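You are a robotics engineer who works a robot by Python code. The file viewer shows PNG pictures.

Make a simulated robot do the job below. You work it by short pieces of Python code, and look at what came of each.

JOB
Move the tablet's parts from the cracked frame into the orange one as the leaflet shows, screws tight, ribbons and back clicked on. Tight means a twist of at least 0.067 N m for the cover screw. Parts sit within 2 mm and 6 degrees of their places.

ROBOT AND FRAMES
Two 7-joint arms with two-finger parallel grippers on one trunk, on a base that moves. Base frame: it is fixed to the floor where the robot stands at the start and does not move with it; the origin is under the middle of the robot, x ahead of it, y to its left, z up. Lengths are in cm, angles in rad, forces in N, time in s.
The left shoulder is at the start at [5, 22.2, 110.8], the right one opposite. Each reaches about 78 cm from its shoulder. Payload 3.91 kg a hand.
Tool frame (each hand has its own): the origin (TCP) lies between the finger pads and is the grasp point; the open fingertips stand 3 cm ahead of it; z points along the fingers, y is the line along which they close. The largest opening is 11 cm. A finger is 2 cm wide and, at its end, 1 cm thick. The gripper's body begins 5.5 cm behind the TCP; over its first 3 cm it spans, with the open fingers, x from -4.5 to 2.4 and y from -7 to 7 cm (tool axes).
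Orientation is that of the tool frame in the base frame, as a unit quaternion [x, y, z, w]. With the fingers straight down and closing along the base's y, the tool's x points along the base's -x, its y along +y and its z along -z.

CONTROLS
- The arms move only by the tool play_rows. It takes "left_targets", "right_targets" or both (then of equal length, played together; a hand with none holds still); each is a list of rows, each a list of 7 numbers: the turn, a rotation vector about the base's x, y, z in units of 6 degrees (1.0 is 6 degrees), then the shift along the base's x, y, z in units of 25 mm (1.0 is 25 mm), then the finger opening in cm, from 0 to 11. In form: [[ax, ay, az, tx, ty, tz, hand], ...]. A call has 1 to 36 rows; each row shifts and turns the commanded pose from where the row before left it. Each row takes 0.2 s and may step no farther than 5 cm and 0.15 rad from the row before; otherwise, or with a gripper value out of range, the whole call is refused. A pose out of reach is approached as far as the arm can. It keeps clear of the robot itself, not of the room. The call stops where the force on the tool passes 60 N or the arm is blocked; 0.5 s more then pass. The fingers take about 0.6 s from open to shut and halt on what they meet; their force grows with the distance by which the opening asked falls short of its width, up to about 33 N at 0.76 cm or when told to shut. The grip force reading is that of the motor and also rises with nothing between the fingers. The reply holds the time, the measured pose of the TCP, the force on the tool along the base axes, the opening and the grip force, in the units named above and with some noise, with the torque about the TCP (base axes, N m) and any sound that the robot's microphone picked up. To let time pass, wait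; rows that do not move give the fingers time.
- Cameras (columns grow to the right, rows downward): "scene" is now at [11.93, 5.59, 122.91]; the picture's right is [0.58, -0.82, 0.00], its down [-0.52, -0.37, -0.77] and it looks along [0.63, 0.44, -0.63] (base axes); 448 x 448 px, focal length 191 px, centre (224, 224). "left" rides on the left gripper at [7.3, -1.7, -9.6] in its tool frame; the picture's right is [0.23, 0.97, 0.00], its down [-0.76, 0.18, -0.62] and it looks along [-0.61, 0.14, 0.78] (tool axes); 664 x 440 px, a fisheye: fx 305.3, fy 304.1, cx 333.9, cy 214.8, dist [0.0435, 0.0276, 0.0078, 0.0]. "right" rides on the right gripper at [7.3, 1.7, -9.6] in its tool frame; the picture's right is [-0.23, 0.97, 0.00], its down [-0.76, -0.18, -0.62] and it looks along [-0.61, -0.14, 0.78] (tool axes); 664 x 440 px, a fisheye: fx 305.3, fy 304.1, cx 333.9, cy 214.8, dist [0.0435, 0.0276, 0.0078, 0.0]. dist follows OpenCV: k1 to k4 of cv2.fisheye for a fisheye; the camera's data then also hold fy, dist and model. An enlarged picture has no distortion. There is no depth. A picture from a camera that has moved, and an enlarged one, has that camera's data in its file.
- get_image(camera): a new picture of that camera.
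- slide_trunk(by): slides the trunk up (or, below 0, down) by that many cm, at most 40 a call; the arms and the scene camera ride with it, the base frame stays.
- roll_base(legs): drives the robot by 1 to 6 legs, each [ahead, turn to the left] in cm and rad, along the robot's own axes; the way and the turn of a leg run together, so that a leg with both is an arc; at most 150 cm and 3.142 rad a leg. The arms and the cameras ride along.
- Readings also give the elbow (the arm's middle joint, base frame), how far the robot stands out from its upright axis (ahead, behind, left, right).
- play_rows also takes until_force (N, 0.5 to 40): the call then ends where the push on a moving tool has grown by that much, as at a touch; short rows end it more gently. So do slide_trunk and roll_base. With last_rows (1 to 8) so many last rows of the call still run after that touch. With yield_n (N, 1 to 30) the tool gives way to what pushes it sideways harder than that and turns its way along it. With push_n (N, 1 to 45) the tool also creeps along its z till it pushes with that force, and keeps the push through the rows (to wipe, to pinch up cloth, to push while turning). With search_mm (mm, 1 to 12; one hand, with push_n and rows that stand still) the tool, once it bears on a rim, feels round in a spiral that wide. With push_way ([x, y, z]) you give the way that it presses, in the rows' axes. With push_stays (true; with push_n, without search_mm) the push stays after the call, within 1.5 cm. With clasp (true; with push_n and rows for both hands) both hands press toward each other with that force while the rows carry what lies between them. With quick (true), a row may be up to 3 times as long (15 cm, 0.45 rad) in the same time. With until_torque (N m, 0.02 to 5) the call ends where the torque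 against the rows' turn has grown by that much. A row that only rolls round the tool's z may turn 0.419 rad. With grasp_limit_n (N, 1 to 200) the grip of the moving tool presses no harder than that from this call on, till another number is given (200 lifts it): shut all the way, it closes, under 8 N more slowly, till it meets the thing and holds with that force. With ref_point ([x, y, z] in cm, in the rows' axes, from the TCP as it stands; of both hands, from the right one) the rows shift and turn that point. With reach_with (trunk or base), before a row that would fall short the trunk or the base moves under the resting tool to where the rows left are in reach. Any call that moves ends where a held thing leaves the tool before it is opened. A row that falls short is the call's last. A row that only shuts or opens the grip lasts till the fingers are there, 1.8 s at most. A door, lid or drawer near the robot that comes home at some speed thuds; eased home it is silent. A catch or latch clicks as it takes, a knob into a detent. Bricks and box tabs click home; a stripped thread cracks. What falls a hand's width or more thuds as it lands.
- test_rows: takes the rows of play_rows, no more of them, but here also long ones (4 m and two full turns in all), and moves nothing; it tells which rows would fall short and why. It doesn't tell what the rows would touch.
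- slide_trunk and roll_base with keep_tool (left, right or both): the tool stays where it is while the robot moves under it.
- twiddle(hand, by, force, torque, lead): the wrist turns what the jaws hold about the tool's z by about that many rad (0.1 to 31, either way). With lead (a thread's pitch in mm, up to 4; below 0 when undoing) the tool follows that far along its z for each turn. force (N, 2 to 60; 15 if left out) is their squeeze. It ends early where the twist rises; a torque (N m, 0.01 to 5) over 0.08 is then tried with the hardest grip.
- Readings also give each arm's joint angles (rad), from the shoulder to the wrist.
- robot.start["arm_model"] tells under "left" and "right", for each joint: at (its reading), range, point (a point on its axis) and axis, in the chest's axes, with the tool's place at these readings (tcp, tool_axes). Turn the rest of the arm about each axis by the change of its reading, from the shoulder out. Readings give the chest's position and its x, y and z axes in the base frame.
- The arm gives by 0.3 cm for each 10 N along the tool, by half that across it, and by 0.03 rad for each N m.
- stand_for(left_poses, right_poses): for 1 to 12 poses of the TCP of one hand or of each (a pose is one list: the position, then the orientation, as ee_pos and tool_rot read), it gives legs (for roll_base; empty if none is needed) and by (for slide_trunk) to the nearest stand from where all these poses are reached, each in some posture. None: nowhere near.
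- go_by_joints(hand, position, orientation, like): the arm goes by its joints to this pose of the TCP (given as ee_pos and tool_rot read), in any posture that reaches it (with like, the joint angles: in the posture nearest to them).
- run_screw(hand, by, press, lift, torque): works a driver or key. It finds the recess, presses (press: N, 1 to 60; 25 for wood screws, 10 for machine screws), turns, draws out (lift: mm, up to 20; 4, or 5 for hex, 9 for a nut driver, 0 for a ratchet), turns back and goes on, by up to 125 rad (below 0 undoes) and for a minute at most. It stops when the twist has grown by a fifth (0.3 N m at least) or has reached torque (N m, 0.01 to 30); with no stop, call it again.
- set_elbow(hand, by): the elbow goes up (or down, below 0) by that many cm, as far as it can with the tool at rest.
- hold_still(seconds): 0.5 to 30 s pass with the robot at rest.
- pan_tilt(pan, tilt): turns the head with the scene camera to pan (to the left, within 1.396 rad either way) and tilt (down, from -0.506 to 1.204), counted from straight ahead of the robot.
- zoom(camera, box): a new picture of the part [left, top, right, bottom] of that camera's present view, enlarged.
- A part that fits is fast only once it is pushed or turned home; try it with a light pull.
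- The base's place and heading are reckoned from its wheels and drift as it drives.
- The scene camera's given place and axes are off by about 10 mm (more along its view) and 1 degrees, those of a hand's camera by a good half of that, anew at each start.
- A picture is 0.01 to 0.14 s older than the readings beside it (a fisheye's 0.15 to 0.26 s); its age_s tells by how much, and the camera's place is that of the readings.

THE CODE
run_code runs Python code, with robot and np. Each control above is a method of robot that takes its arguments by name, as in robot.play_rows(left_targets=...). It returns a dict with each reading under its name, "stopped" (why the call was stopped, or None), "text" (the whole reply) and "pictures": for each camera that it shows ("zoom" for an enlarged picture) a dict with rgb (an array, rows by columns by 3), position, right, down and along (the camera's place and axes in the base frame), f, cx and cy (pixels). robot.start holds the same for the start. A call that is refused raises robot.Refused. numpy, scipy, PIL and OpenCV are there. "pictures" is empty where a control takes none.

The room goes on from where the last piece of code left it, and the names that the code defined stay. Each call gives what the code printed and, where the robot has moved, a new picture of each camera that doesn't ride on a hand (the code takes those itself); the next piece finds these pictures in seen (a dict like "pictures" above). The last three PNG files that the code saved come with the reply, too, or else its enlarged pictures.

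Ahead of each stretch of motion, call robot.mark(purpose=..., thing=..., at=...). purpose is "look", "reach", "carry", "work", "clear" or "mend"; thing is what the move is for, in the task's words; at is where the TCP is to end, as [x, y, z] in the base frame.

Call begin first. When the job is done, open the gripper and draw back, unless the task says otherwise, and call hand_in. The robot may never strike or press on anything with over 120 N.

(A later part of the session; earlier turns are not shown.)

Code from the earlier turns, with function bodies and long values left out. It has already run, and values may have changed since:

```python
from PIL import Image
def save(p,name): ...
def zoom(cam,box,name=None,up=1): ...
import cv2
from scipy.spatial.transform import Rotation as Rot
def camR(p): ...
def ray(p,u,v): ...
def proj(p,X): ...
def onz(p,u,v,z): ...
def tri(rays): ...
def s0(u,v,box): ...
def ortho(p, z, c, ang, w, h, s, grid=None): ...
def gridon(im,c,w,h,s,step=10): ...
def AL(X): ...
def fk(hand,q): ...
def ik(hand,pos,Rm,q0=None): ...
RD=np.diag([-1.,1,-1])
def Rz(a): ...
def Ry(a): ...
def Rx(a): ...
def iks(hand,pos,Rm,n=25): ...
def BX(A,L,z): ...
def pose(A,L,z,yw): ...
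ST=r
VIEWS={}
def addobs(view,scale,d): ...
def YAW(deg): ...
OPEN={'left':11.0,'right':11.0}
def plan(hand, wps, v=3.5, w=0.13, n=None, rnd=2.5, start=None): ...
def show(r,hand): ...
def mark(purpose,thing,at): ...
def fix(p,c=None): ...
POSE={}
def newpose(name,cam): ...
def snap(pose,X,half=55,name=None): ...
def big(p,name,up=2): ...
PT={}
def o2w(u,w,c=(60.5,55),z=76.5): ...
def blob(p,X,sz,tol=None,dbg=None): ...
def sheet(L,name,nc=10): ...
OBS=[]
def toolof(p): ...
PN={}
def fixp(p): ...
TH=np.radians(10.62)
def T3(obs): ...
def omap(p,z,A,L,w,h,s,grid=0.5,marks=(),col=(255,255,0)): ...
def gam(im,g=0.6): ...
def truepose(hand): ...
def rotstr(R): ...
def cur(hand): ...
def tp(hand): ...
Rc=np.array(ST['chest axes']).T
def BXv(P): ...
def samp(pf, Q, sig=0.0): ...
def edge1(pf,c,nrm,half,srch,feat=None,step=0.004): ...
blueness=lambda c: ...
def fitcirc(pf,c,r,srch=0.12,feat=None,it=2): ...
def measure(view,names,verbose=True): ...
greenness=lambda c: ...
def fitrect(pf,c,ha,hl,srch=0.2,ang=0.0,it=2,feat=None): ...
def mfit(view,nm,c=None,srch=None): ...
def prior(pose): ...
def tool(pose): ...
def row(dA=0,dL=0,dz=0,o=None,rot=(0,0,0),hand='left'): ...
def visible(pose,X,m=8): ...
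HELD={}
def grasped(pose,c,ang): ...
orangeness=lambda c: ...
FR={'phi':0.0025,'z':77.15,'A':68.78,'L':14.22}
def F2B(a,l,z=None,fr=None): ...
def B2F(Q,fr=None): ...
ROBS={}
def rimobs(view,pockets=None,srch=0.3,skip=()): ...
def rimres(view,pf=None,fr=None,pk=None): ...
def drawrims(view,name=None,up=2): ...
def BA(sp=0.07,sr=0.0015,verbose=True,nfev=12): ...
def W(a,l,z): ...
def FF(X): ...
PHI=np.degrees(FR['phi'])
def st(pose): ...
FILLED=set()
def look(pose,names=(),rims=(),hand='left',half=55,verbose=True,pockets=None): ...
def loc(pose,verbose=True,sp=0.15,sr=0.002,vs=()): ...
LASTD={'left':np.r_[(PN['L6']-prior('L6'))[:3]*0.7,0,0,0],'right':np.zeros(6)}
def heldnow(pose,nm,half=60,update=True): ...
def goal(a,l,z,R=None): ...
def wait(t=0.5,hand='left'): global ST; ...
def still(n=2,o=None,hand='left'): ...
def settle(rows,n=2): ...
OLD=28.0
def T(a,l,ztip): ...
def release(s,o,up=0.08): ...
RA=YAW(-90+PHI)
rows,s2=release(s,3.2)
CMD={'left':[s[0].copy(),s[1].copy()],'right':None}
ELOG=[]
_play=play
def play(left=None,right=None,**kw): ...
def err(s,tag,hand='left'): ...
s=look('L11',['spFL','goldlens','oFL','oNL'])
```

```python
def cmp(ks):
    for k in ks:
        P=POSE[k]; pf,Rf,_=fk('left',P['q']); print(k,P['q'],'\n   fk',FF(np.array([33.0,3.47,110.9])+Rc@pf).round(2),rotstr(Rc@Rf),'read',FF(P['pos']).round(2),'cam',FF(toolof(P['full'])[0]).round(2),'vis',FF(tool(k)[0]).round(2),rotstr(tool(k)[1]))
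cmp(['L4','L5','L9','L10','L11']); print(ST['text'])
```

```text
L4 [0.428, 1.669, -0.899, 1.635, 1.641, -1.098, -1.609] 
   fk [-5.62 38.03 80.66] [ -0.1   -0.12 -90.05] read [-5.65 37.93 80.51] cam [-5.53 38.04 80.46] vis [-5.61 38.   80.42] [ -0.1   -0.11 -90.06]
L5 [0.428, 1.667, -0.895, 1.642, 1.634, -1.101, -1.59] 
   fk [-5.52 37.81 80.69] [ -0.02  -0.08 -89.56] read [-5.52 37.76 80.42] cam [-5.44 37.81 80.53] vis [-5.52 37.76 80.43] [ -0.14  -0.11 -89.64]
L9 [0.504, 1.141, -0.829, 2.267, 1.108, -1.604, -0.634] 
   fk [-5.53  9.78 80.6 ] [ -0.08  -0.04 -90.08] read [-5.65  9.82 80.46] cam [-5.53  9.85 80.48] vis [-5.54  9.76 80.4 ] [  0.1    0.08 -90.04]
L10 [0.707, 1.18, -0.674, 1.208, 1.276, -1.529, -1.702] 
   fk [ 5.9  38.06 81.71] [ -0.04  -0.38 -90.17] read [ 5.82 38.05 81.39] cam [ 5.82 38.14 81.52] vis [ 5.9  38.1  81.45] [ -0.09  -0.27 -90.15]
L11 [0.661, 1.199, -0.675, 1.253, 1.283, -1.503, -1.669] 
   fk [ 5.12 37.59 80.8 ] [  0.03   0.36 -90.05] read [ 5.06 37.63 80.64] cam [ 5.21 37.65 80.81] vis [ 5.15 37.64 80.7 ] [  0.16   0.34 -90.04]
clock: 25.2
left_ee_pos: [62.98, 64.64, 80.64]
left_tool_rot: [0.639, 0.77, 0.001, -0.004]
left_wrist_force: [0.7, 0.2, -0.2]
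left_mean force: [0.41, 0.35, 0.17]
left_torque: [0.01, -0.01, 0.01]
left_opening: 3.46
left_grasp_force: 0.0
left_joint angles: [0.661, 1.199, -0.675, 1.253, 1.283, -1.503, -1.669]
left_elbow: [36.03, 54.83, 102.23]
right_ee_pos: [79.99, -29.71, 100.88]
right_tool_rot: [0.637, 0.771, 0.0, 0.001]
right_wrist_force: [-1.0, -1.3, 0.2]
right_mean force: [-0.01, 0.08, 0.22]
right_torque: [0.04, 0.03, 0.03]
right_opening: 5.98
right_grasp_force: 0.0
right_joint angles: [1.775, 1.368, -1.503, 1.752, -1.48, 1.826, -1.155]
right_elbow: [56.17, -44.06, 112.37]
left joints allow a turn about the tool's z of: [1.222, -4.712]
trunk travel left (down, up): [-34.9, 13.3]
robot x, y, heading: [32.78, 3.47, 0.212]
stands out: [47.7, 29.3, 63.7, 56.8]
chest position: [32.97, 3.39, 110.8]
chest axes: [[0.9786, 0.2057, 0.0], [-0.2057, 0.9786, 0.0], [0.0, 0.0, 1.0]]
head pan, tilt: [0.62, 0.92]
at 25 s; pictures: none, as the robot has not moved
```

```python
play(settle(plan('left',[(T(5.5,9.8+OLD,77.58),RA,None)],v=0.7,start=s)))
s=look('L12',['spFL','goldlens','oFL','oNL']); err(s,'L12'); cmp(['L12'])
big(VIEWS['L12spFL'],'z1.png',1)
```

```text
left t 26.2 AL [74.13 52.01 80.63] rot [ -0.15  -0.24 -89.59] F [-1.0, 1.0, -0.5] T [-0.03, 0.06, 0.03] open 3.46 grip 0.0 stop None
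   >> left joints allow a turn about the tool's z of: [1.222, -4.712]
loc L12 ['spFL', 'goldlens', 'oFL', 'oNL'] rim pts 0 shift [ 0.11  0.03 -0.1 ] res med/max (np.float64(0.2), np.float64(0.9))
L12 tip(frame) [ 5.498 37.701 77.496] rot [ -0.12  -0.3  -89.74]
   true-cmd [-0.36 -0.25  0.03] [ 0.05  0.   -0.06]
L12 [0.672, 1.187, -0.674, 1.229, 1.281, -1.503, -1.677] 
   fk [ 5.45 37.76 80.74] [ -0.04  -0.16 -89.61] read [ 5.38 37.71 80.63] cam [ 5.4  37.7  80.56] vis [ 5.49 37.72 80.5 ] [ -0.12  -0.3  -89.74]
at 26 s; pictures: scene, z1.png
```

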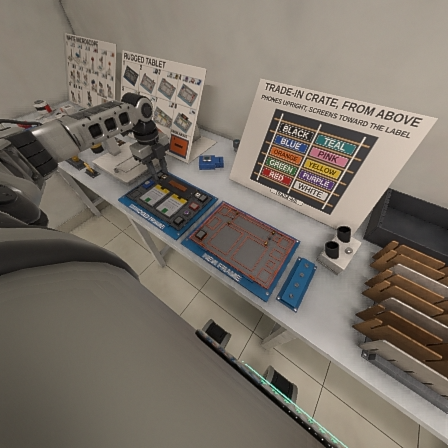

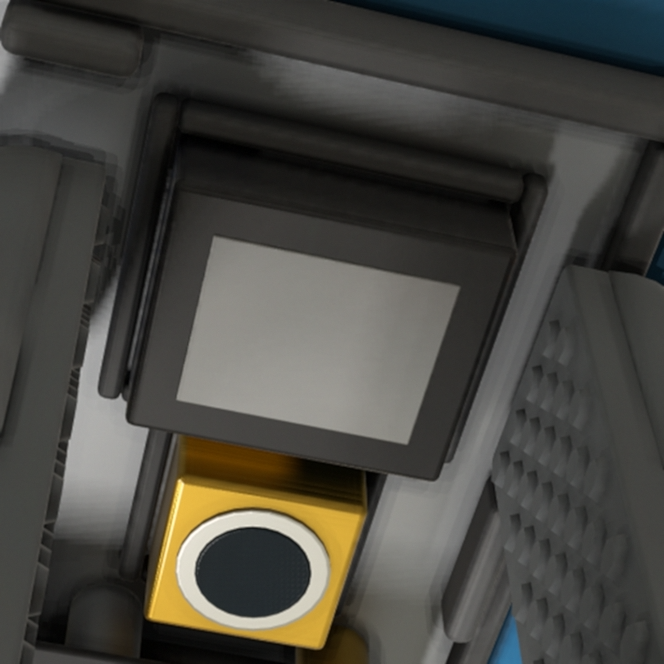

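```python
def rotstr(R):
    M=Rz(-TH)@R@RD.T; yaw=np.arctan2(M[1,0]-M[0,1],M[0,0]+M[1,1]); w=Rot.from_matrix(M@Rz(-yaw)).as_rotvec()
    return np.degrees([w[0],w[1],yaw]).round(2)
def grasped(pose,nm,z=None,c=None):
    p,R=tool(pose); snap(pose,PT[nm] if c is None else c,60,pose+'h'); f=mfit(pose+'h',nm,None if c is None else AL(c))
    HELD.clear(); HELD['p']=R.T@(BXv(f[0])-p); HELD['tilt']=rotstr(R)[:2]
    HELD['yaw']=(np.degrees(f[3]) if len(f)>2 else PHI)-rotstr(R)[2]
    print('held at',HELD['p'].round(3),'yaw',round(HELD['yaw'],2),'part',FF(BXv(f[0])).round(3),'size',np.round(f[1:3],3))
play([row(o=0)]+still(1,0))
s=look('L13',['goldlens','oFL','oNL']); err(s,'L13'); grasped('L13','spFL')
g,R=goal(5.5,9.8,77.94+1.0)
mark('carry','far-left speaker',g-[0,0,1])
play(settle(plan('left',[(s[0]+[0,0,3.5],None,None),(g+[0,0,2.5],R,None),(g,R,None)],start=s,rnd=2.0)))
FILLED={'spNL'}
s=look('L14',['nFL'],[(0,9.7),(5,8)]); err(s,'L14'); heldnow('L14','spFL')
wait(0.6)
s=look('L15',['nFL'],[(0,9.7),(5,8)]); err(s,'L15'); heldnow('L15','spFL'); cmp(['L14','L15'])
big(VIEWS['L15h'],'z1.png',1)
```

```text
left t 27.6 AL [74.14 51.99 80.65] rot [ -0.15  -0.24 -89.66] F [0.1, 0.0, 0.8] T [-0.03, 0.0, 0.02] open 2.52 grip 10.0 stop None
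   >> left joints allow a turn about the tool's z of: [1.222, -4.712]
loc L13 ['goldlens', 'oFL', 'oNL'] rim pts 0 shift [ 0.09  0.04 -0.04] res med/max (np.float64(0.2), np.float64(0.5))
L13 tip(frame) [ 5.494 37.687 77.575] rot [ -0.29  -0.08 -89.74]
   true-cmd [-0.36 -0.26  0.11] [ 0.03  0.03 -0.05]
held at [ 0.114 -0.003  2.633] yaw 90.17 part [ 5.49  37.803 77.941] size [0.942 0.742]
left t 30.5 AL [74.37 23.96 81.58] rot [ -0.13   0.01 -90.16] F [-0.1, -0.2, 0.4] T [-0.01, -0.01, 0.0] open 2.52 grip 9.9 stop None
   >> left joints allow a turn about the tool's z of: [2.269, -4.014]
loc L14 ['nFL'] rim pts 40 shift [-0.1  -0.02 -0.12] res med/max (np.float64(0.1), np.float64(0.9))
L14 tip(frame) [ 5.525  9.714 78.49 ] rot [ -0.07   0.03 -89.77]
   true-cmd [-0.34 -0.23  0.03] [-0.04  0.06  0.2 ]
held: pred [ 5.522  9.829 78.857] seen [ 5.521  9.831 78.857] size [0.944 0.741] ang 0.31
left t 31.1 AL [74.37 23.98 81.61] rot [ -0.13   0.01 -90.16] F [0.3, -0.3, 0.4] T [-0.01, 0.03, 0.01] open 2.52 grip 9.5 stop None
loc L15 ['nFL'] rim pts 40 shift [-0.05 -0.05 -0.1 ] res med/max (np.float64(0.1), np.float64(1.0))
L15 tip(frame) [ 5.54   9.673 78.539] rot [ -0.09  -0.06 -90.2 ]
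   true-cmd [-0.33 -0.27  0.08] [-0.06 -0.03 -0.22]
held: pred [ 5.537  9.789 78.907] seen [ 5.539  9.788 78.907] size [0.944 0.742] ang -0.14
L14 [0.747, 0.869, -0.838, 1.852, 1.103, -1.74, -0.843] 
   fk [ 5.55  9.75 81.82] [  0.01   0.02 -90.1 ] read [ 5.55  9.66 81.58] cam [ 5.65  9.75 81.64] vis [ 5.53  9.72 81.49] [ -0.07   0.03 -89.77]
L15 [0.747, 0.869, -0.836, 1.852, 1.105, -1.74, -0.845] 
   fk [ 5.57  9.73 81.87] [ -0.12   0.01 -90.18] read [ 5.55  9.68 81.61] cam [ 5.65  9.76 81.67] vis [ 5.54  9.68 81.54] [ -0.09  -0.06 -90.2 ]
at 31 s; pictures: scene, z1.png
```

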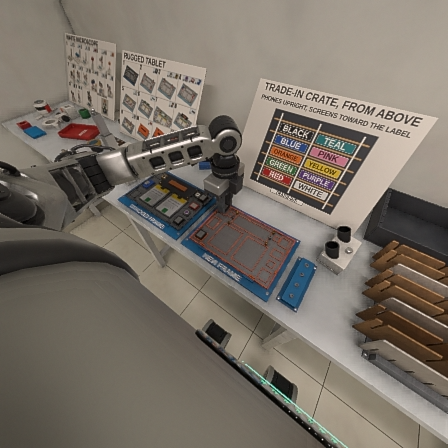

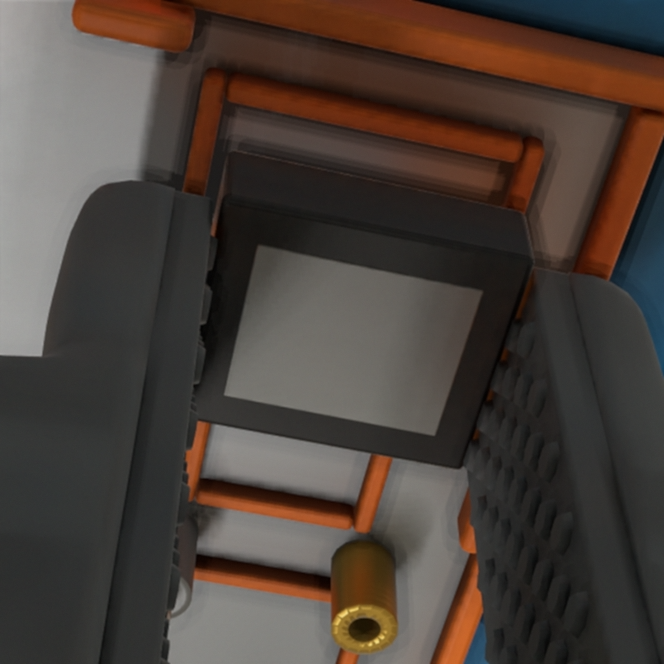

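```python
g,R=goal(5.5,9.8,77.94+0.02)
play(settle(plan('left',[(g,R,None)],v=0.6,start=s)))
s=look('L16',['nFL'],[(0,9.7),(5,8)]); err(s,'L16'); heldnow('L16','spFL'); big(VIEWS['L16h'],'z1.png',1)
```

```text
left t 32.5 AL [74.21 23.98 80.56] rot [  0.13  -0.01 -89.75] F [2.2, 0.7, 2.3] T [-0.02, -0.08, -0.07] open 2.52 grip 10.2 stop None
   >> left joints allow a turn about the tool's z of: [2.269, -4.014]
loc L16 ['nFL'] rim pts 39 shift [ 0.02  0.02 -0.06] res med/max (np.float64(0.2), np.float64(1.7))
L16 tip(frame) [ 5.464  9.705 77.556] rot [  0.02  -0.18 -90.13]
   true-cmd [-0.38 -0.25  0.04] [-0.04 -0.21 -0.29]
held: pred [ 5.462  9.819 77.924] seen [ 5.464  9.819 77.924] size [0.944 0.741] ang -0.12
at 32 s; pictures: scene, z1.png
```

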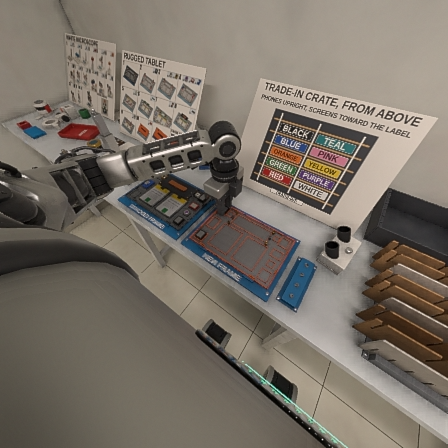

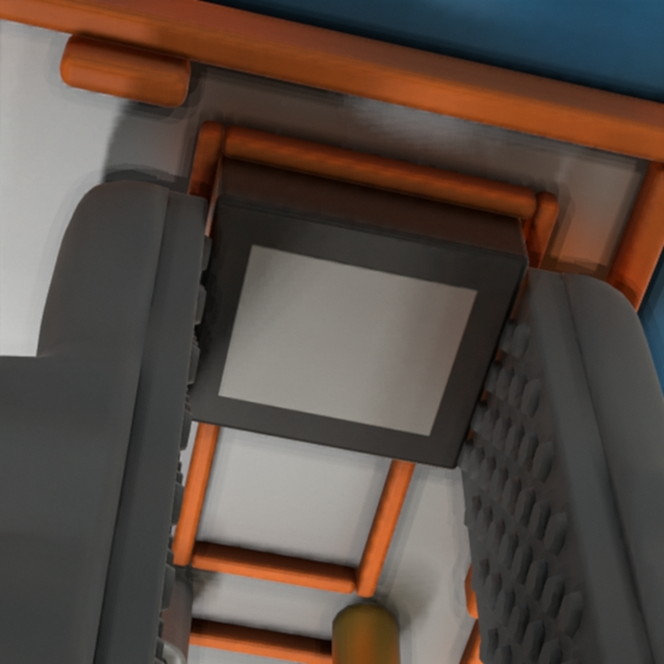

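```python
CMD['left'][0]=CMD['left'][0]+BX(-0.35,-0.25,0.06); CMD['left'][1]=Rz(np.radians(-0.1))@CMD['left'][1]
NP=[16]
def C(hand='left'): return CMD[hand][0].copy(),CMD[hand][1].copy(),0
def see(names=(),rims=(),gain=0.7,contact=False,hand='left',pockets=None):
    for k in range(2):
        NP[0]+=1; pose='L%d'%NP[0]; s=look(pose,names,rims,verbose=False,hand=hand,pockets=pockets)
        e=s[0]-CMD[hand][0]; w=Rot.from_matrix(s[1]@CMD[hand][1].T).as_rotvec()
        n=sum(VIEWS[o[0]]['pose']==pose for o in OBS); m=sum(len(ROBS[v]) for v in ROBS if VIEWS[v]['pose']==pose)
        print(' ',pose,'marks',n,'rim',m,'tip',FF(s[0]+3*s[1][:,2]).round(2),'rot',rotstr(s[1]),'vs cmd',AL(e).round(2),'vs read',AL((PN[pose]-prior(pose))[:3]).round(2))
        if np.linalg.norm(e)<0.22 or contact or k==1: break
        wait(0.6,hand)
    if not contact:
        CMD[hand][0]=CMD[hand][0]+gain*e; CMD[hand][1]=Rot.from_rotvec(0.4*w).as_matrix()@CMD[hand][1]
    return pose,s
_show=show
def show(r,hand):
    p=np.array(r[hand+'_ee_pos'])
    ex=[l for l in r['text'].split('\n') if not l.startswith(('clock','left_','right_','trunk travel','robot x','stands out','chest','head pan','left joints allow','right joints allow'))]
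    print(hand,'t',r['clock'],'tcp',FF(p).round(2),'F',r.get(hand+'_mean force',r[hand+'_wrist_force']),'T',r[hand+'_torque'],'open',r[hand+'_opening'],'grip',r[hand+'_grasp_force'],' | '.join(ex))
def letgo(thing,o):
    mark('clear',thing,C()[0]+[0,0,3]); play([row(dz=0.05,o=o),row(o=o)])
def approach(thing,a,l,ztip,o,hover,R=None,zs=80.8):
    R=RA if R is None else R; c=C(); mark('reach',thing,T(a,l,ztip))
    up=c[0].copy(); up[2]=max(up[2],zs+3)
    play(settle(plan('left',[(up,None,None),(T(a,l,zs),R,o),(T(a,l,hover),R,None)],start=c,rnd=1.8)))
def take(a,l,ztip,R=None,**kw):
    R=RA if R is None else R; c=C(); g=T(a,l,ztip); mid=g.copy(); mid[2]=g[2]+0.6*(c[0][2]-g[2])
    rows=plan('left',[(mid,R,None),(g,R,None)],v=0.7,rnd=0.2,start=c)
    play(rows+still(1)); play([row(o=0)]+still(1,0),**kw)
def carry(thing,a,l,ztop,hover=0.9,lift=3.4):
    c=C(); g,R=goal(a,l,ztop+hover); mark('carry',thing,g-[0,0,hover])
    play(settle(plan('left',[(c[0]+[0,0,lift],None,None),(g+[0,0,lift-hover],R,None),(g,R,None)],start=c,rnd=1.8)))
def lower(a,l,ztop):
    c=C(); g,R=goal(a,l,ztop); mid=g.copy(); mid[2]=g[2]+0.6*(c[0][2]-g[2])
    play(settle(plan('left',[(mid,R,None),(g,R,None)],v=0.6,rnd=0.2,start=c)))
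letgo('far-left speaker',3.2); FILLED.add('spFL')
approach('far-right speaker',5.5,-9.8+OLD,77.55,3.4,78.7)
pose,s=see(['spFR','whlens','red','pur','oFR','oNR','spNR'])
take(5.5,-9.8+OLD,77.55)
pose,s=see(['whlens','red','pur','oFR','oNR','spNR'],contact=True); grasped(pose,'spFR'); big(VIEWS[pose+'h'],'z1.png',1)
carry('far-right speaker',5.5,-9.8,77.94)
pose,s=see(['nFR','nNR'],[(0,-9),(5,-5),(-4,-8)]); heldnow(pose,'spFR'); big(VIEWS[pose+'h'],'z2.png',1)
```

```text
left t 33.2 tcp [ 5.26  9.63 80.62] F [-0.7, 0.8, -0.3] T [0.02, 0.02, 0.0] open 3.24 grip 0.1 
left t 34.9 tcp [ 5.52 18.13 81.71] F [-0.12, 0.2, 0.29] T [0.02, -0.02, 0.03] open 3.33 grip 0.1 
  L17 marks 7 rim 0 tip [ 5.55 18.21 78.79] rot [  0.01   0.04 -89.63] vs cmd [0.05 0.01 0.09] vs read [ 0.   -0.01  0.05]
left t 36.0 tcp [ 5.52 18.18 80.6 ] F [-0.2, 0.3, 0.1] T [0.0, -0.02, 0.01] open 3.33 grip 0.0 
left t 37.3 tcp [ 5.52 18.18 80.59] F [0.13, 0.1, -0.11] T [-0.01, 0.0, -0.02] open 2.55 grip 9.7 
  L18 marks 6 rim 0 tip [ 5.46 18.19 77.48] rot [ -0.02  -0.09 -89.68] vs cmd [-0.04 -0.01 -0.07] vs read [-0.07  0.05 -0.09]
held at [ 0.003 -0.004  2.539] yaw 89.93 part [ 5.456 18.194 77.94 ] size [0.943 0.742]
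left t 40.3 tcp [ 5.47 -9.95 81.51] F [0.29, -0.38, -0.2] T [0.01, -0.02, 0.05] open 2.55 grip 10.0 
  L19 marks 2 rim 75 tip [ 5.45 -9.83 78.55] rot [  0.07   0.03 -89.68] vs cmd [-0.05 -0.03  0.17] vs read [-0.01  0.08  0.02]
held: pred [ 5.447 -9.828 79.008] seen [ 5.449 -9.833 79.008] size [0.947 0.744] ang -0.02
at 40 s; pictures: scene, z1.png, z2.png
```

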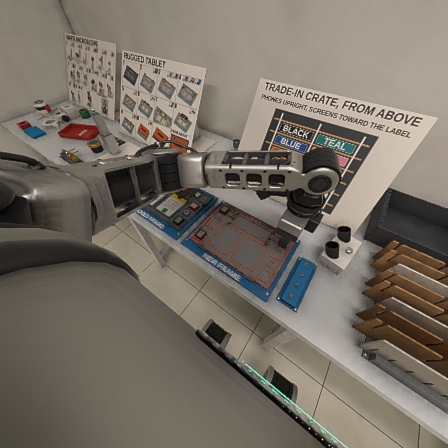

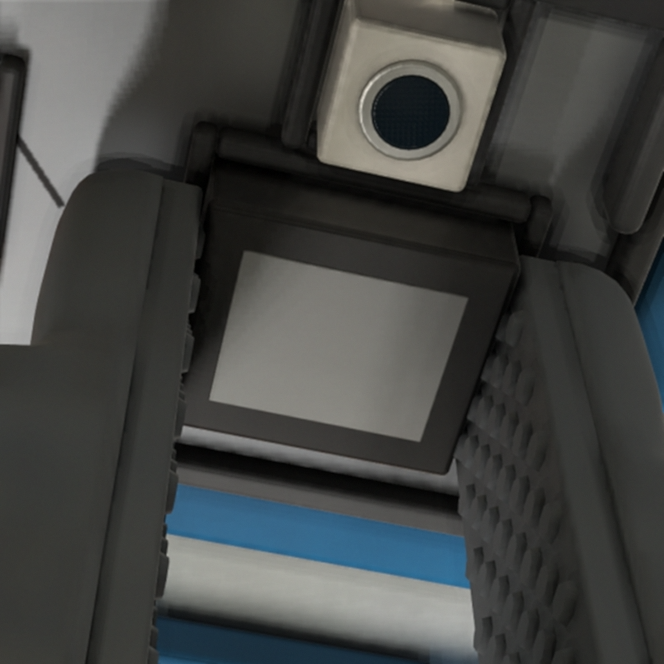

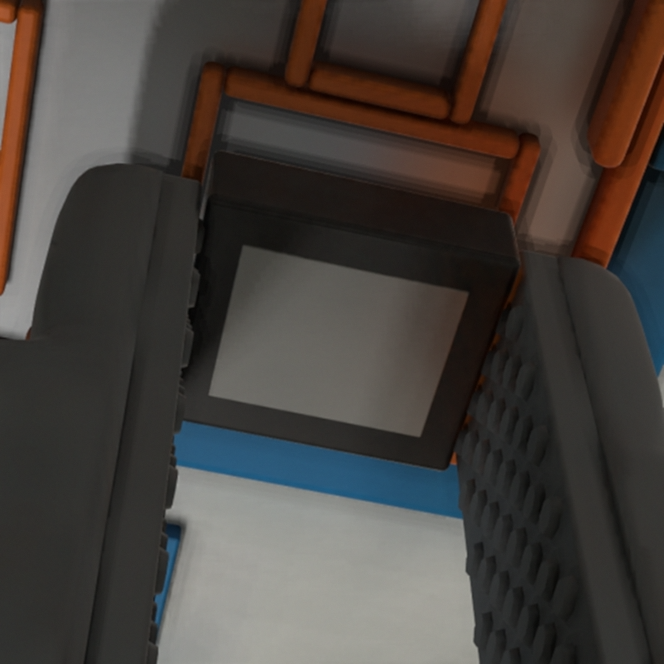

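```python
snap(pose,W(4.5,-6,78),70,'postR1'); snap(pose,W(-3,-18,78.5),80,'scr1')
lower(5.5,-9.8,77.95)
pose,s=see(['nFR','nNR'],[(0,-9),(5,-5),(-4,-8)],contact=True); heldnow(pose,'spFR'); big(VIEWS[pose+'h'],'z2.png',1)
big(VIEWS['postR1'],'z1.png',1.5); big(VIEWS['scr1'],'z3.png',1.5)
```

```text
left t 41.6 tcp [ 5.51 -9.86 80.48] F [1.19, 0.32, 1.3] T [0.01, -0.05, -0.01] open 2.55 grip 9.4 
  L20 marks 2 rim 71 tip [ 5.46 -9.83 77.45] rot [  0.05  -0.04 -89.65] vs cmd [-0.05 -0.04 -0.04] vs read [-0.08 -0.04 -0.02]
held: pred [ 5.456 -9.833 77.908] seen [ 5.461 -9.834 77.908] size [0.948 0.745] ang 0.08
at 42 s; pictures: scene, z2.png, z1.png, z3.png
```

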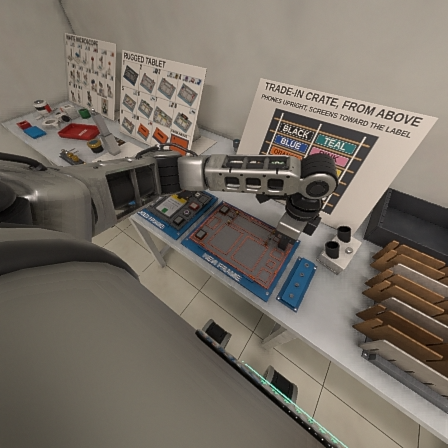

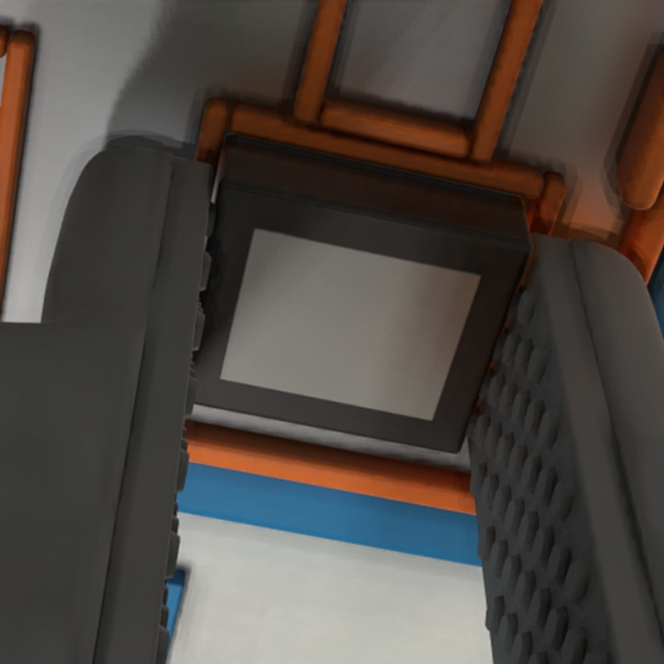

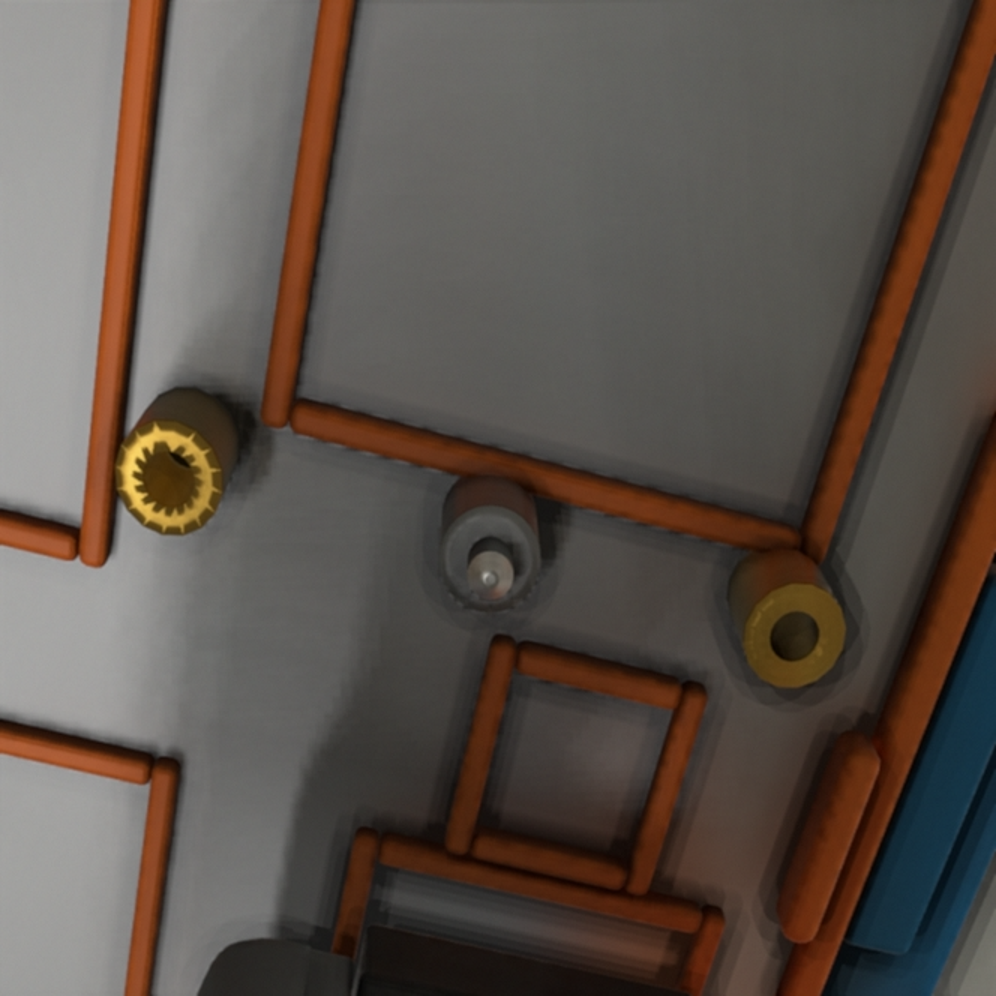

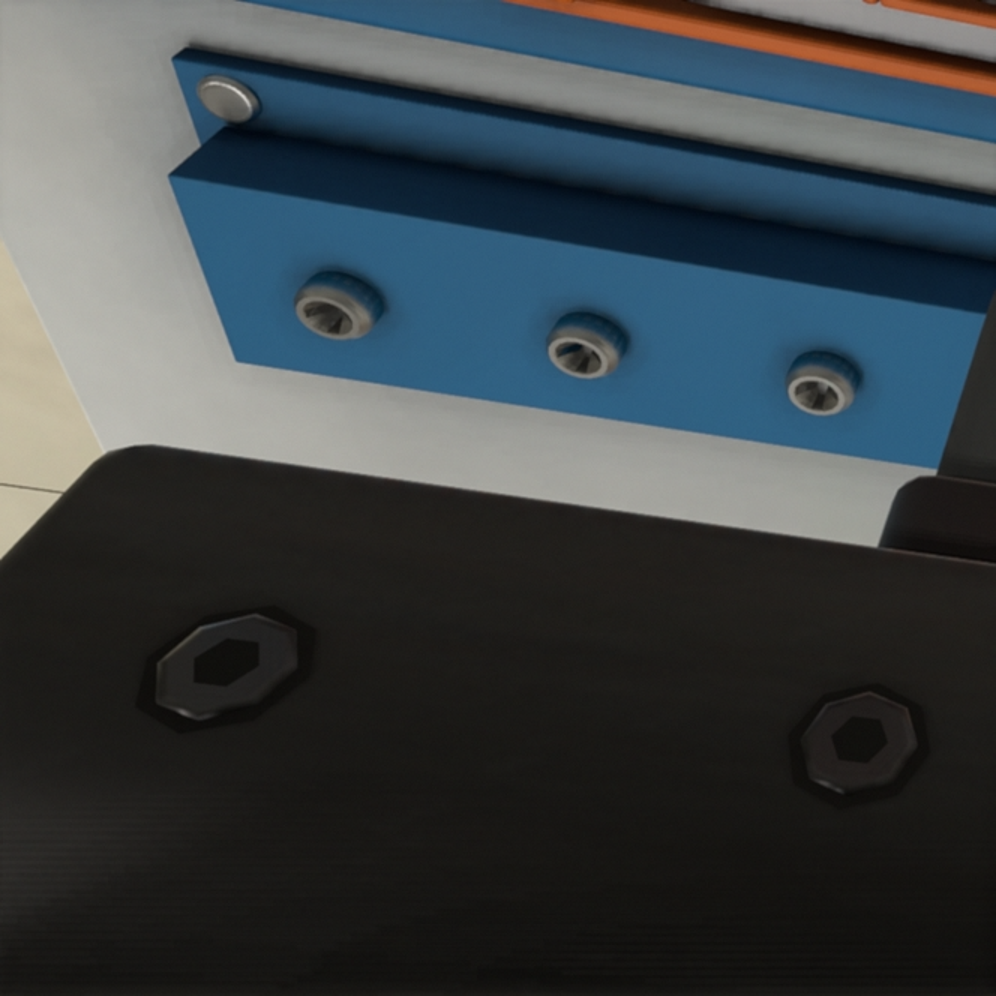

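```python
letgo('far-right speaker',3.15); FILLED.add('spFR')
approach('near-right speaker',-5.55,-9.8+OLD,77.55,3.15,78.7)
pose,s=see(['spNR','red','pur','oFR','oNR','whlens'])
take(-5.53,-9.8+OLD,77.57)
pose,s=see(['whlens','red','pur','oFR','oNR'],contact=True); grasped(pose,'spNR'); big(VIEWS[pose+'h'],'z1.png',1)
carry('near-right speaker',-5.5,-9.8,77.94)
pose,s=see(['nFR','nNR'],[(0,-9),(5,-5),(-5,-6)]); heldnow(pose,'spNR'); big(VIEWS[pose+'h'],'z2.png',1)
snap(pose,W(4.5,-6,78),70,'postR2'); snap(pose,W(-3,-18,78.5),80,'scr2'); print(ST['left_joint angles'])
```

```text
left t 42.4 tcp [ 5.48 -9.87 80.44] F [0.2, -0.3, 0.5] T [0.0, -0.03, 0.03] open 3.14 grip 0.4 
left t 45.3 tcp [-5.54 17.93 81.56] F [-0.18, 0.0, -0.74] T [0.01, -0.01, -0.03] open 3.14 grip 0.1 
  L21 marks 6 rim 0 tip [-5.54 17.96 78.48] rot [ -0.01  -0.01 -89.76] vs cmd [ 0.01 -0.23 -0.22] vs read [ 0.03 -0.04 -0.03]
left t 45.9 tcp [-5.54 17.92 81.58] F [0.15, 0.03, 0.07] T [0.02, 0.01, 0.02] open 3.14 grip 0.0 
  L22 marks 6 rim 0 tip [-5.51 17.94 78.45] rot [  0.09  -0.13 -89.61] vs cmd [ 0.04 -0.26 -0.25] vs read [ 0.01 -0.06 -0.08]
left t 46.9 tcp [-5.25 18.2  80.6 ] F [0.2, 0.0, 0.3] T [0.01, 0.01, 0.0] open 3.14 grip 0.1 
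left t 48.1 tcp [-5.28 18.21 80.59] F [-0.19, -0.1, -0.05] T [0.0, 0.01, -0.01] open 2.56 grip 9.9 
  L23 marks 5 rim 0 tip [-5.45 18.23 77.49] rot [  0.09  -0.02 -89.97] vs cmd [ 0.08  0.02 -0.08] vs read [-0.07 -0.05 -0.1 ]
held at [-0.058 -0.007  2.546] yaw 90.32 part [-5.455 18.168 77.939] size [0.94  0.739]
left t 51.2 tcp [-5.41 -9.58 81.33] F [-0.39, -0.06, -0.03] T [0.0, -0.05, 0.0] open 2.56 grip 9.7 
  L24 marks 2 rim 63 tip [-5.49 -9.67 78.28] rot [ -0.07  -0.05 -90.48] vs cmd [ 0.    0.08 -0.1 ] vs read [-0.05 -0.08 -0.03]
held: pred [-5.496 -9.726 78.736] seen [-5.496 -9.725 78.736] size [0.942 0.741] ang -0.25
[1.009, 0.518, -1.4, 2.14, 1.091, -1.721, -0.058]
at 51 s; pictures: scene, z1.png, z2.png
```

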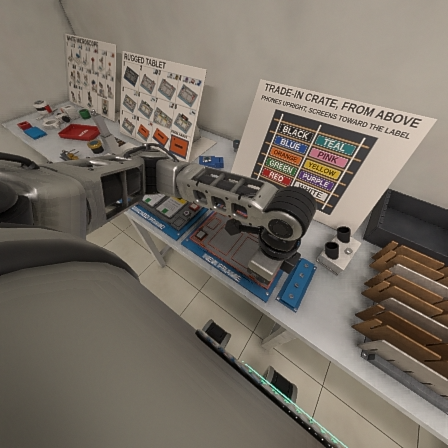

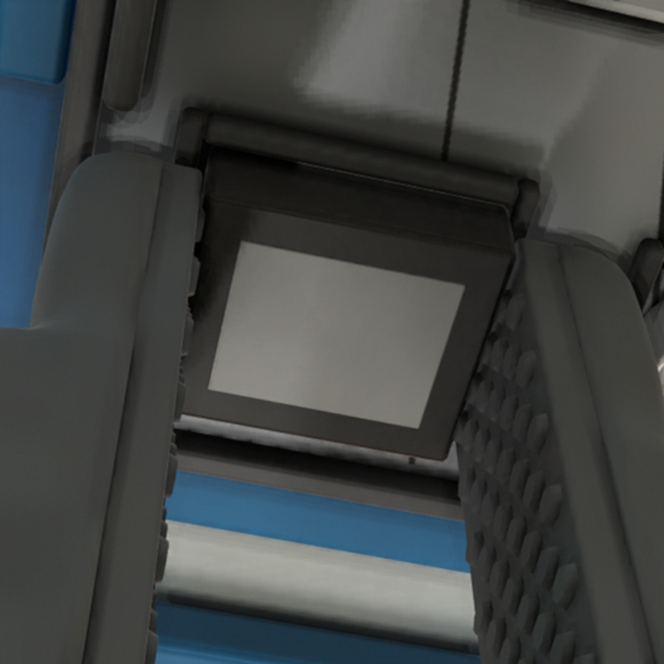

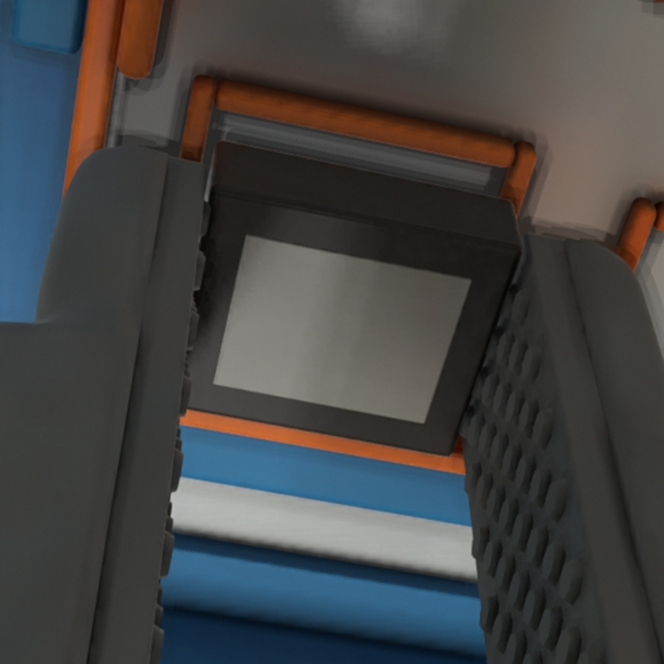

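```python
lower(-5.5,-9.8,77.96)
pose,s=see(['nFR','nNR'],[(0,-9),(5,-5),(-5,-6)],contact=True); heldnow(pose,'spNR'); big(VIEWS[pose+'h'],'z2.png',1)
def fmap(p,z,a,l,w,h,s,grid=0.5,marks=(),col=(255,255,0),g=0.7):
    if isinstance(p,str): p=VIEWS[p]
    im=gam(ortho(fixp(p),z,W(a,l,z),TH+FR['phi'],w,h,s),g).copy(); H,W_=im.shape[:2]
    if grid:
        for x in np.arange(np.ceil((a-h/2)/grid)*grid,a+h/2,grid):
            v=int(round(H/2-(x-a)*s)); cv2.putText(im,'%g'%round(x,2),(2,v+4),0,0.38,col,1)
            for y in np.arange(np.ceil((l-w/2)/grid)*grid,l+w/2,grid): cv2.circle(im,(int(round(W_/2-(y-l)*s)),v),1,col,-1)
        for y in np.arange(np.ceil((l-w/2)/grid)*grid,l+w/2,grid): cv2.putText(im,'%g'%round(y,2),(int(round(W_/2-(y-l)*s))-12,12),0,0.38,col,1)
    for m in marks:
        if len(m)==3: cv2.circle(im,(int(round(16*(W_/2-(m[1]-l)*s))),int(round(16*(H/2-(m[0]-a)*s)))),int(round(16*m[2]*s)),(255,0,255),1,cv2.LINE_AA,4)
        else: cv2.rectangle(im,(int(round(W_/2-(m[1]+m[3]-l)*s)),int(round(H/2-(m[0]+m[2]-a)*s))),(int(round(W_/2-(m[1]-m[3]-l)*s)),int(round(H/2-(m[0]-m[2]-a)*s))),(255,0,255),1)
    return im
def fsave(ims,name): Image.fromarray(np.hstack(ims)).save(name)
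fsave([fmap(v,78.0,5,-7,5,7,90) for v in('postR1','postR2','L1b')],'z1.png')
for v in('postR1','postR2','L1b'): print(v,FF(fixp(VIEWS[v])['position']))
```

```text
left t 52.3 tcp [-5.46 -9.68 80.61] F [-0.07, -0.37, -0.11] T [0.0, 0.01, 0.01] open 2.56 grip 10.0 
  L25 marks 2 rim 57 tip [-5.5  -9.71 77.52] rot [ -0.13  -0.12 -90.46] vs cmd [-0.01  0.04  0.01] vs read [-0.02  0.   -0.07]
held: pred [-5.506 -9.764 77.973] seen [-5.504 -9.766 77.973] size [0.942 0.742] ang -0.23
postR1 [ 3.606 -2.779 90.652]
postR2 [-7.249 -2.56  90.366]
L1b [-11.104  27.466 120.089]
at 52 s; pictures: scene, z2.png, z1.png
```

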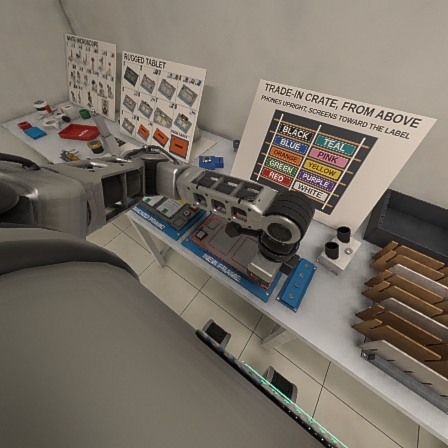

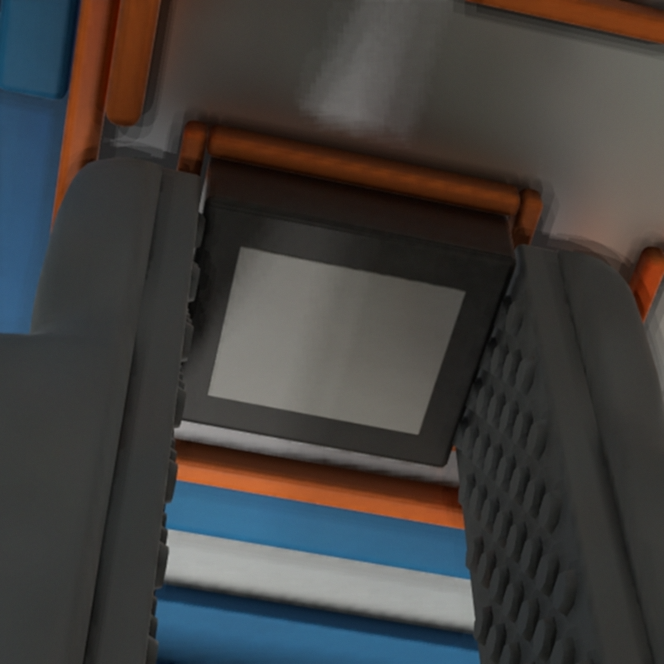

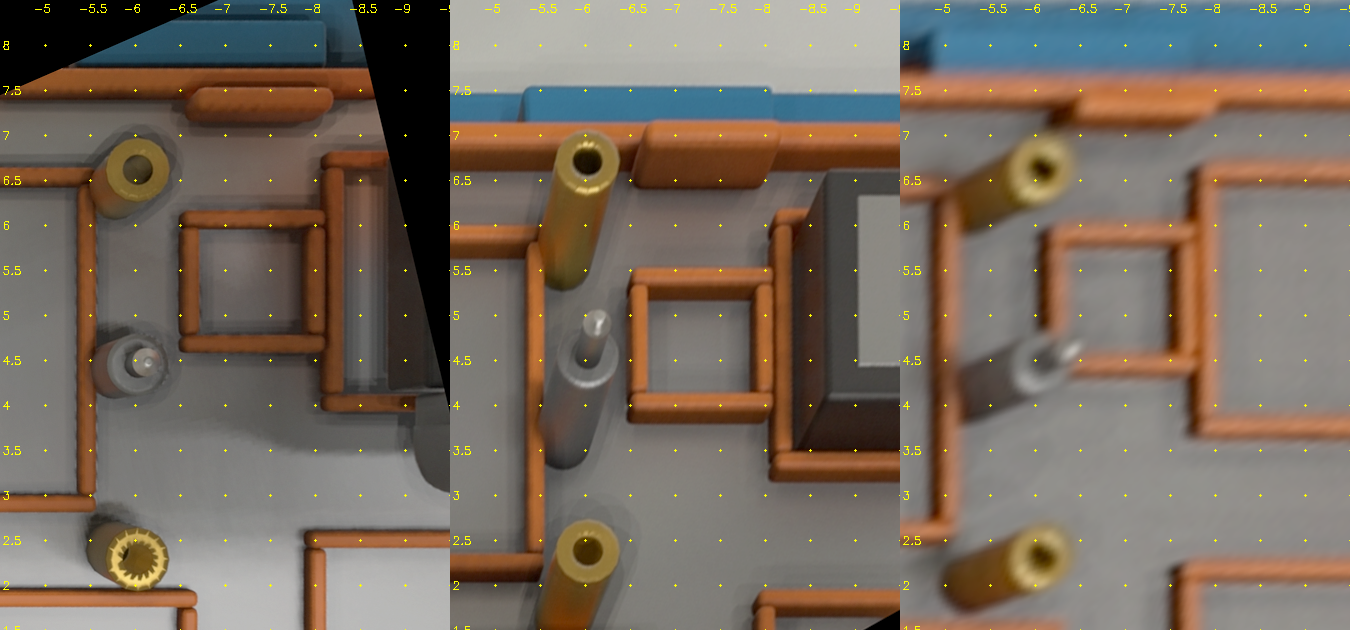

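```python
fsave([fmap('L1a',78.8,4.45,28,16,8,70,1)],'z1.png'); 
Image.fromarray(np.vstack([fmap(v,78.8,4.45,28,16,7,70,1) for v in('L1a','L2w','S1a')])).save('z1.png')
for v in('L1a','L2w','S1a','L2'): print(v,FF(fixp(VIEWS[v])['position']))
fsave([fmap(v,76.1,12,28,30,22,22,2) for v in('L1a','S1a')],'z2.png')
```

```text
L1a [-11.104  27.466 120.089]
L2w [ -6.911  45.069 104.989]
S1a [-25.243 -12.459 121.101]
L2 [ -6.911  45.069 104.989]
at 52 s; pictures: z1.png, z2.png
```

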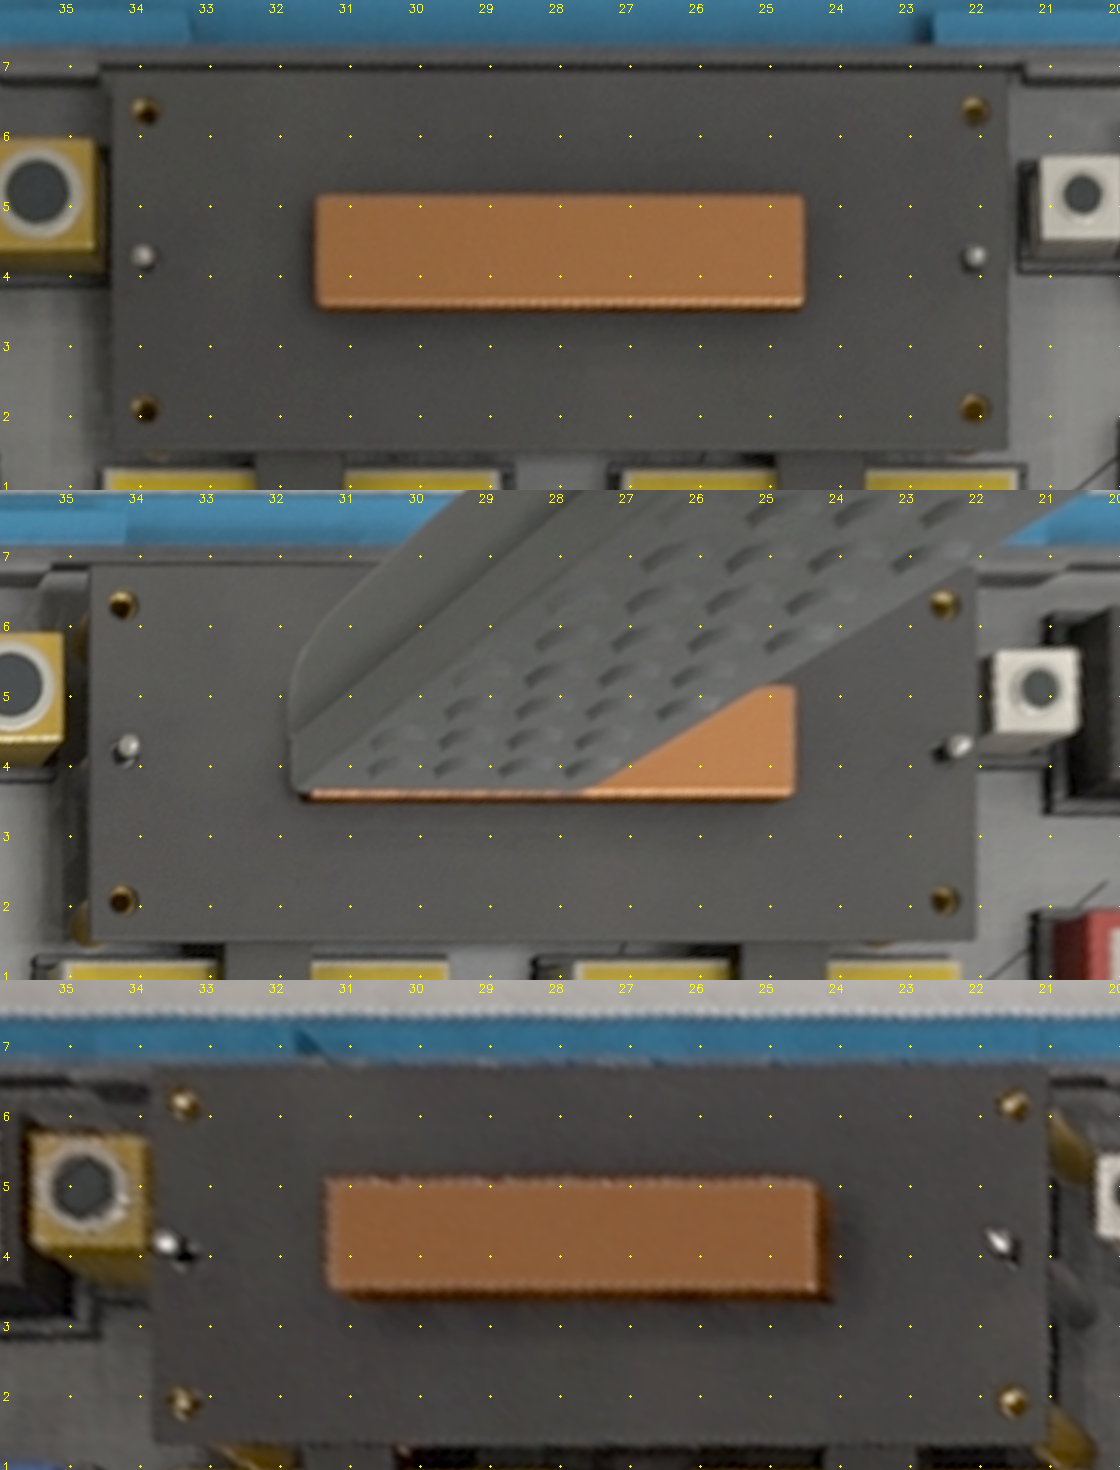

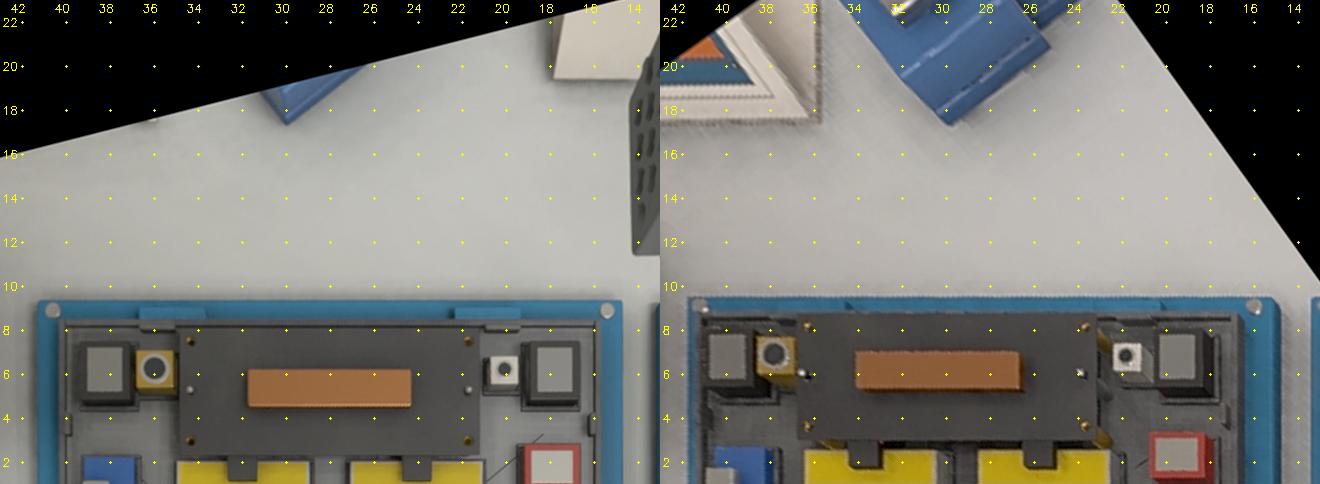

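```python
letgo('near-right speaker',3.15); FILLED.add('spNR')
approach('board cover',4.45,OLD,78.30,2.5,79.3,zs=81.3)
OM=['goldlens','whlens','gL','gR','red','pur','oFL','oNL','oFR','oNR']
pose,s=see(OM); snap(pose,W(4.45,30,78.3),110,'cov1'); big(VIEWS['cov1'],'z1.png',1.5)
```

```text
left t 53.1 tcp [-5.49 -9.68 80.61] F [-0.1, -0.2, -1.0] T [0.01, -0.02, 0.02] open 3.11 grip 0.1 
left t 56.6 tcp [ 4.48 28.05 82.38] F [0.64, 0.21, -0.3] T [0.03, 0.03, 0.02] open 2.52 grip 0.1 
  L26 marks 7 rim 0 tip [ 4.49 28.14 79.48] rot [ -0.15  -0.13 -89.8 ] vs cmd [0.03 0.15 0.18] vs read [0.06 0.09 0.03]
left t 57.2 tcp [ 4.47 28.04 82.4 ] F [0.17, -0.06, 0.09] T [-0.03, 0.0, -0.01] open 2.52 grip 0.0 
  L27 marks 7 rim 0 tip [ 4.5  28.09 79.44] rot [ -0.06  -0.16 -89.8 ] vs cmd [0.04 0.1  0.14] vs read [ 0.09  0.03 -0.01]
at 57 s; pictures: scene, z1.png
```

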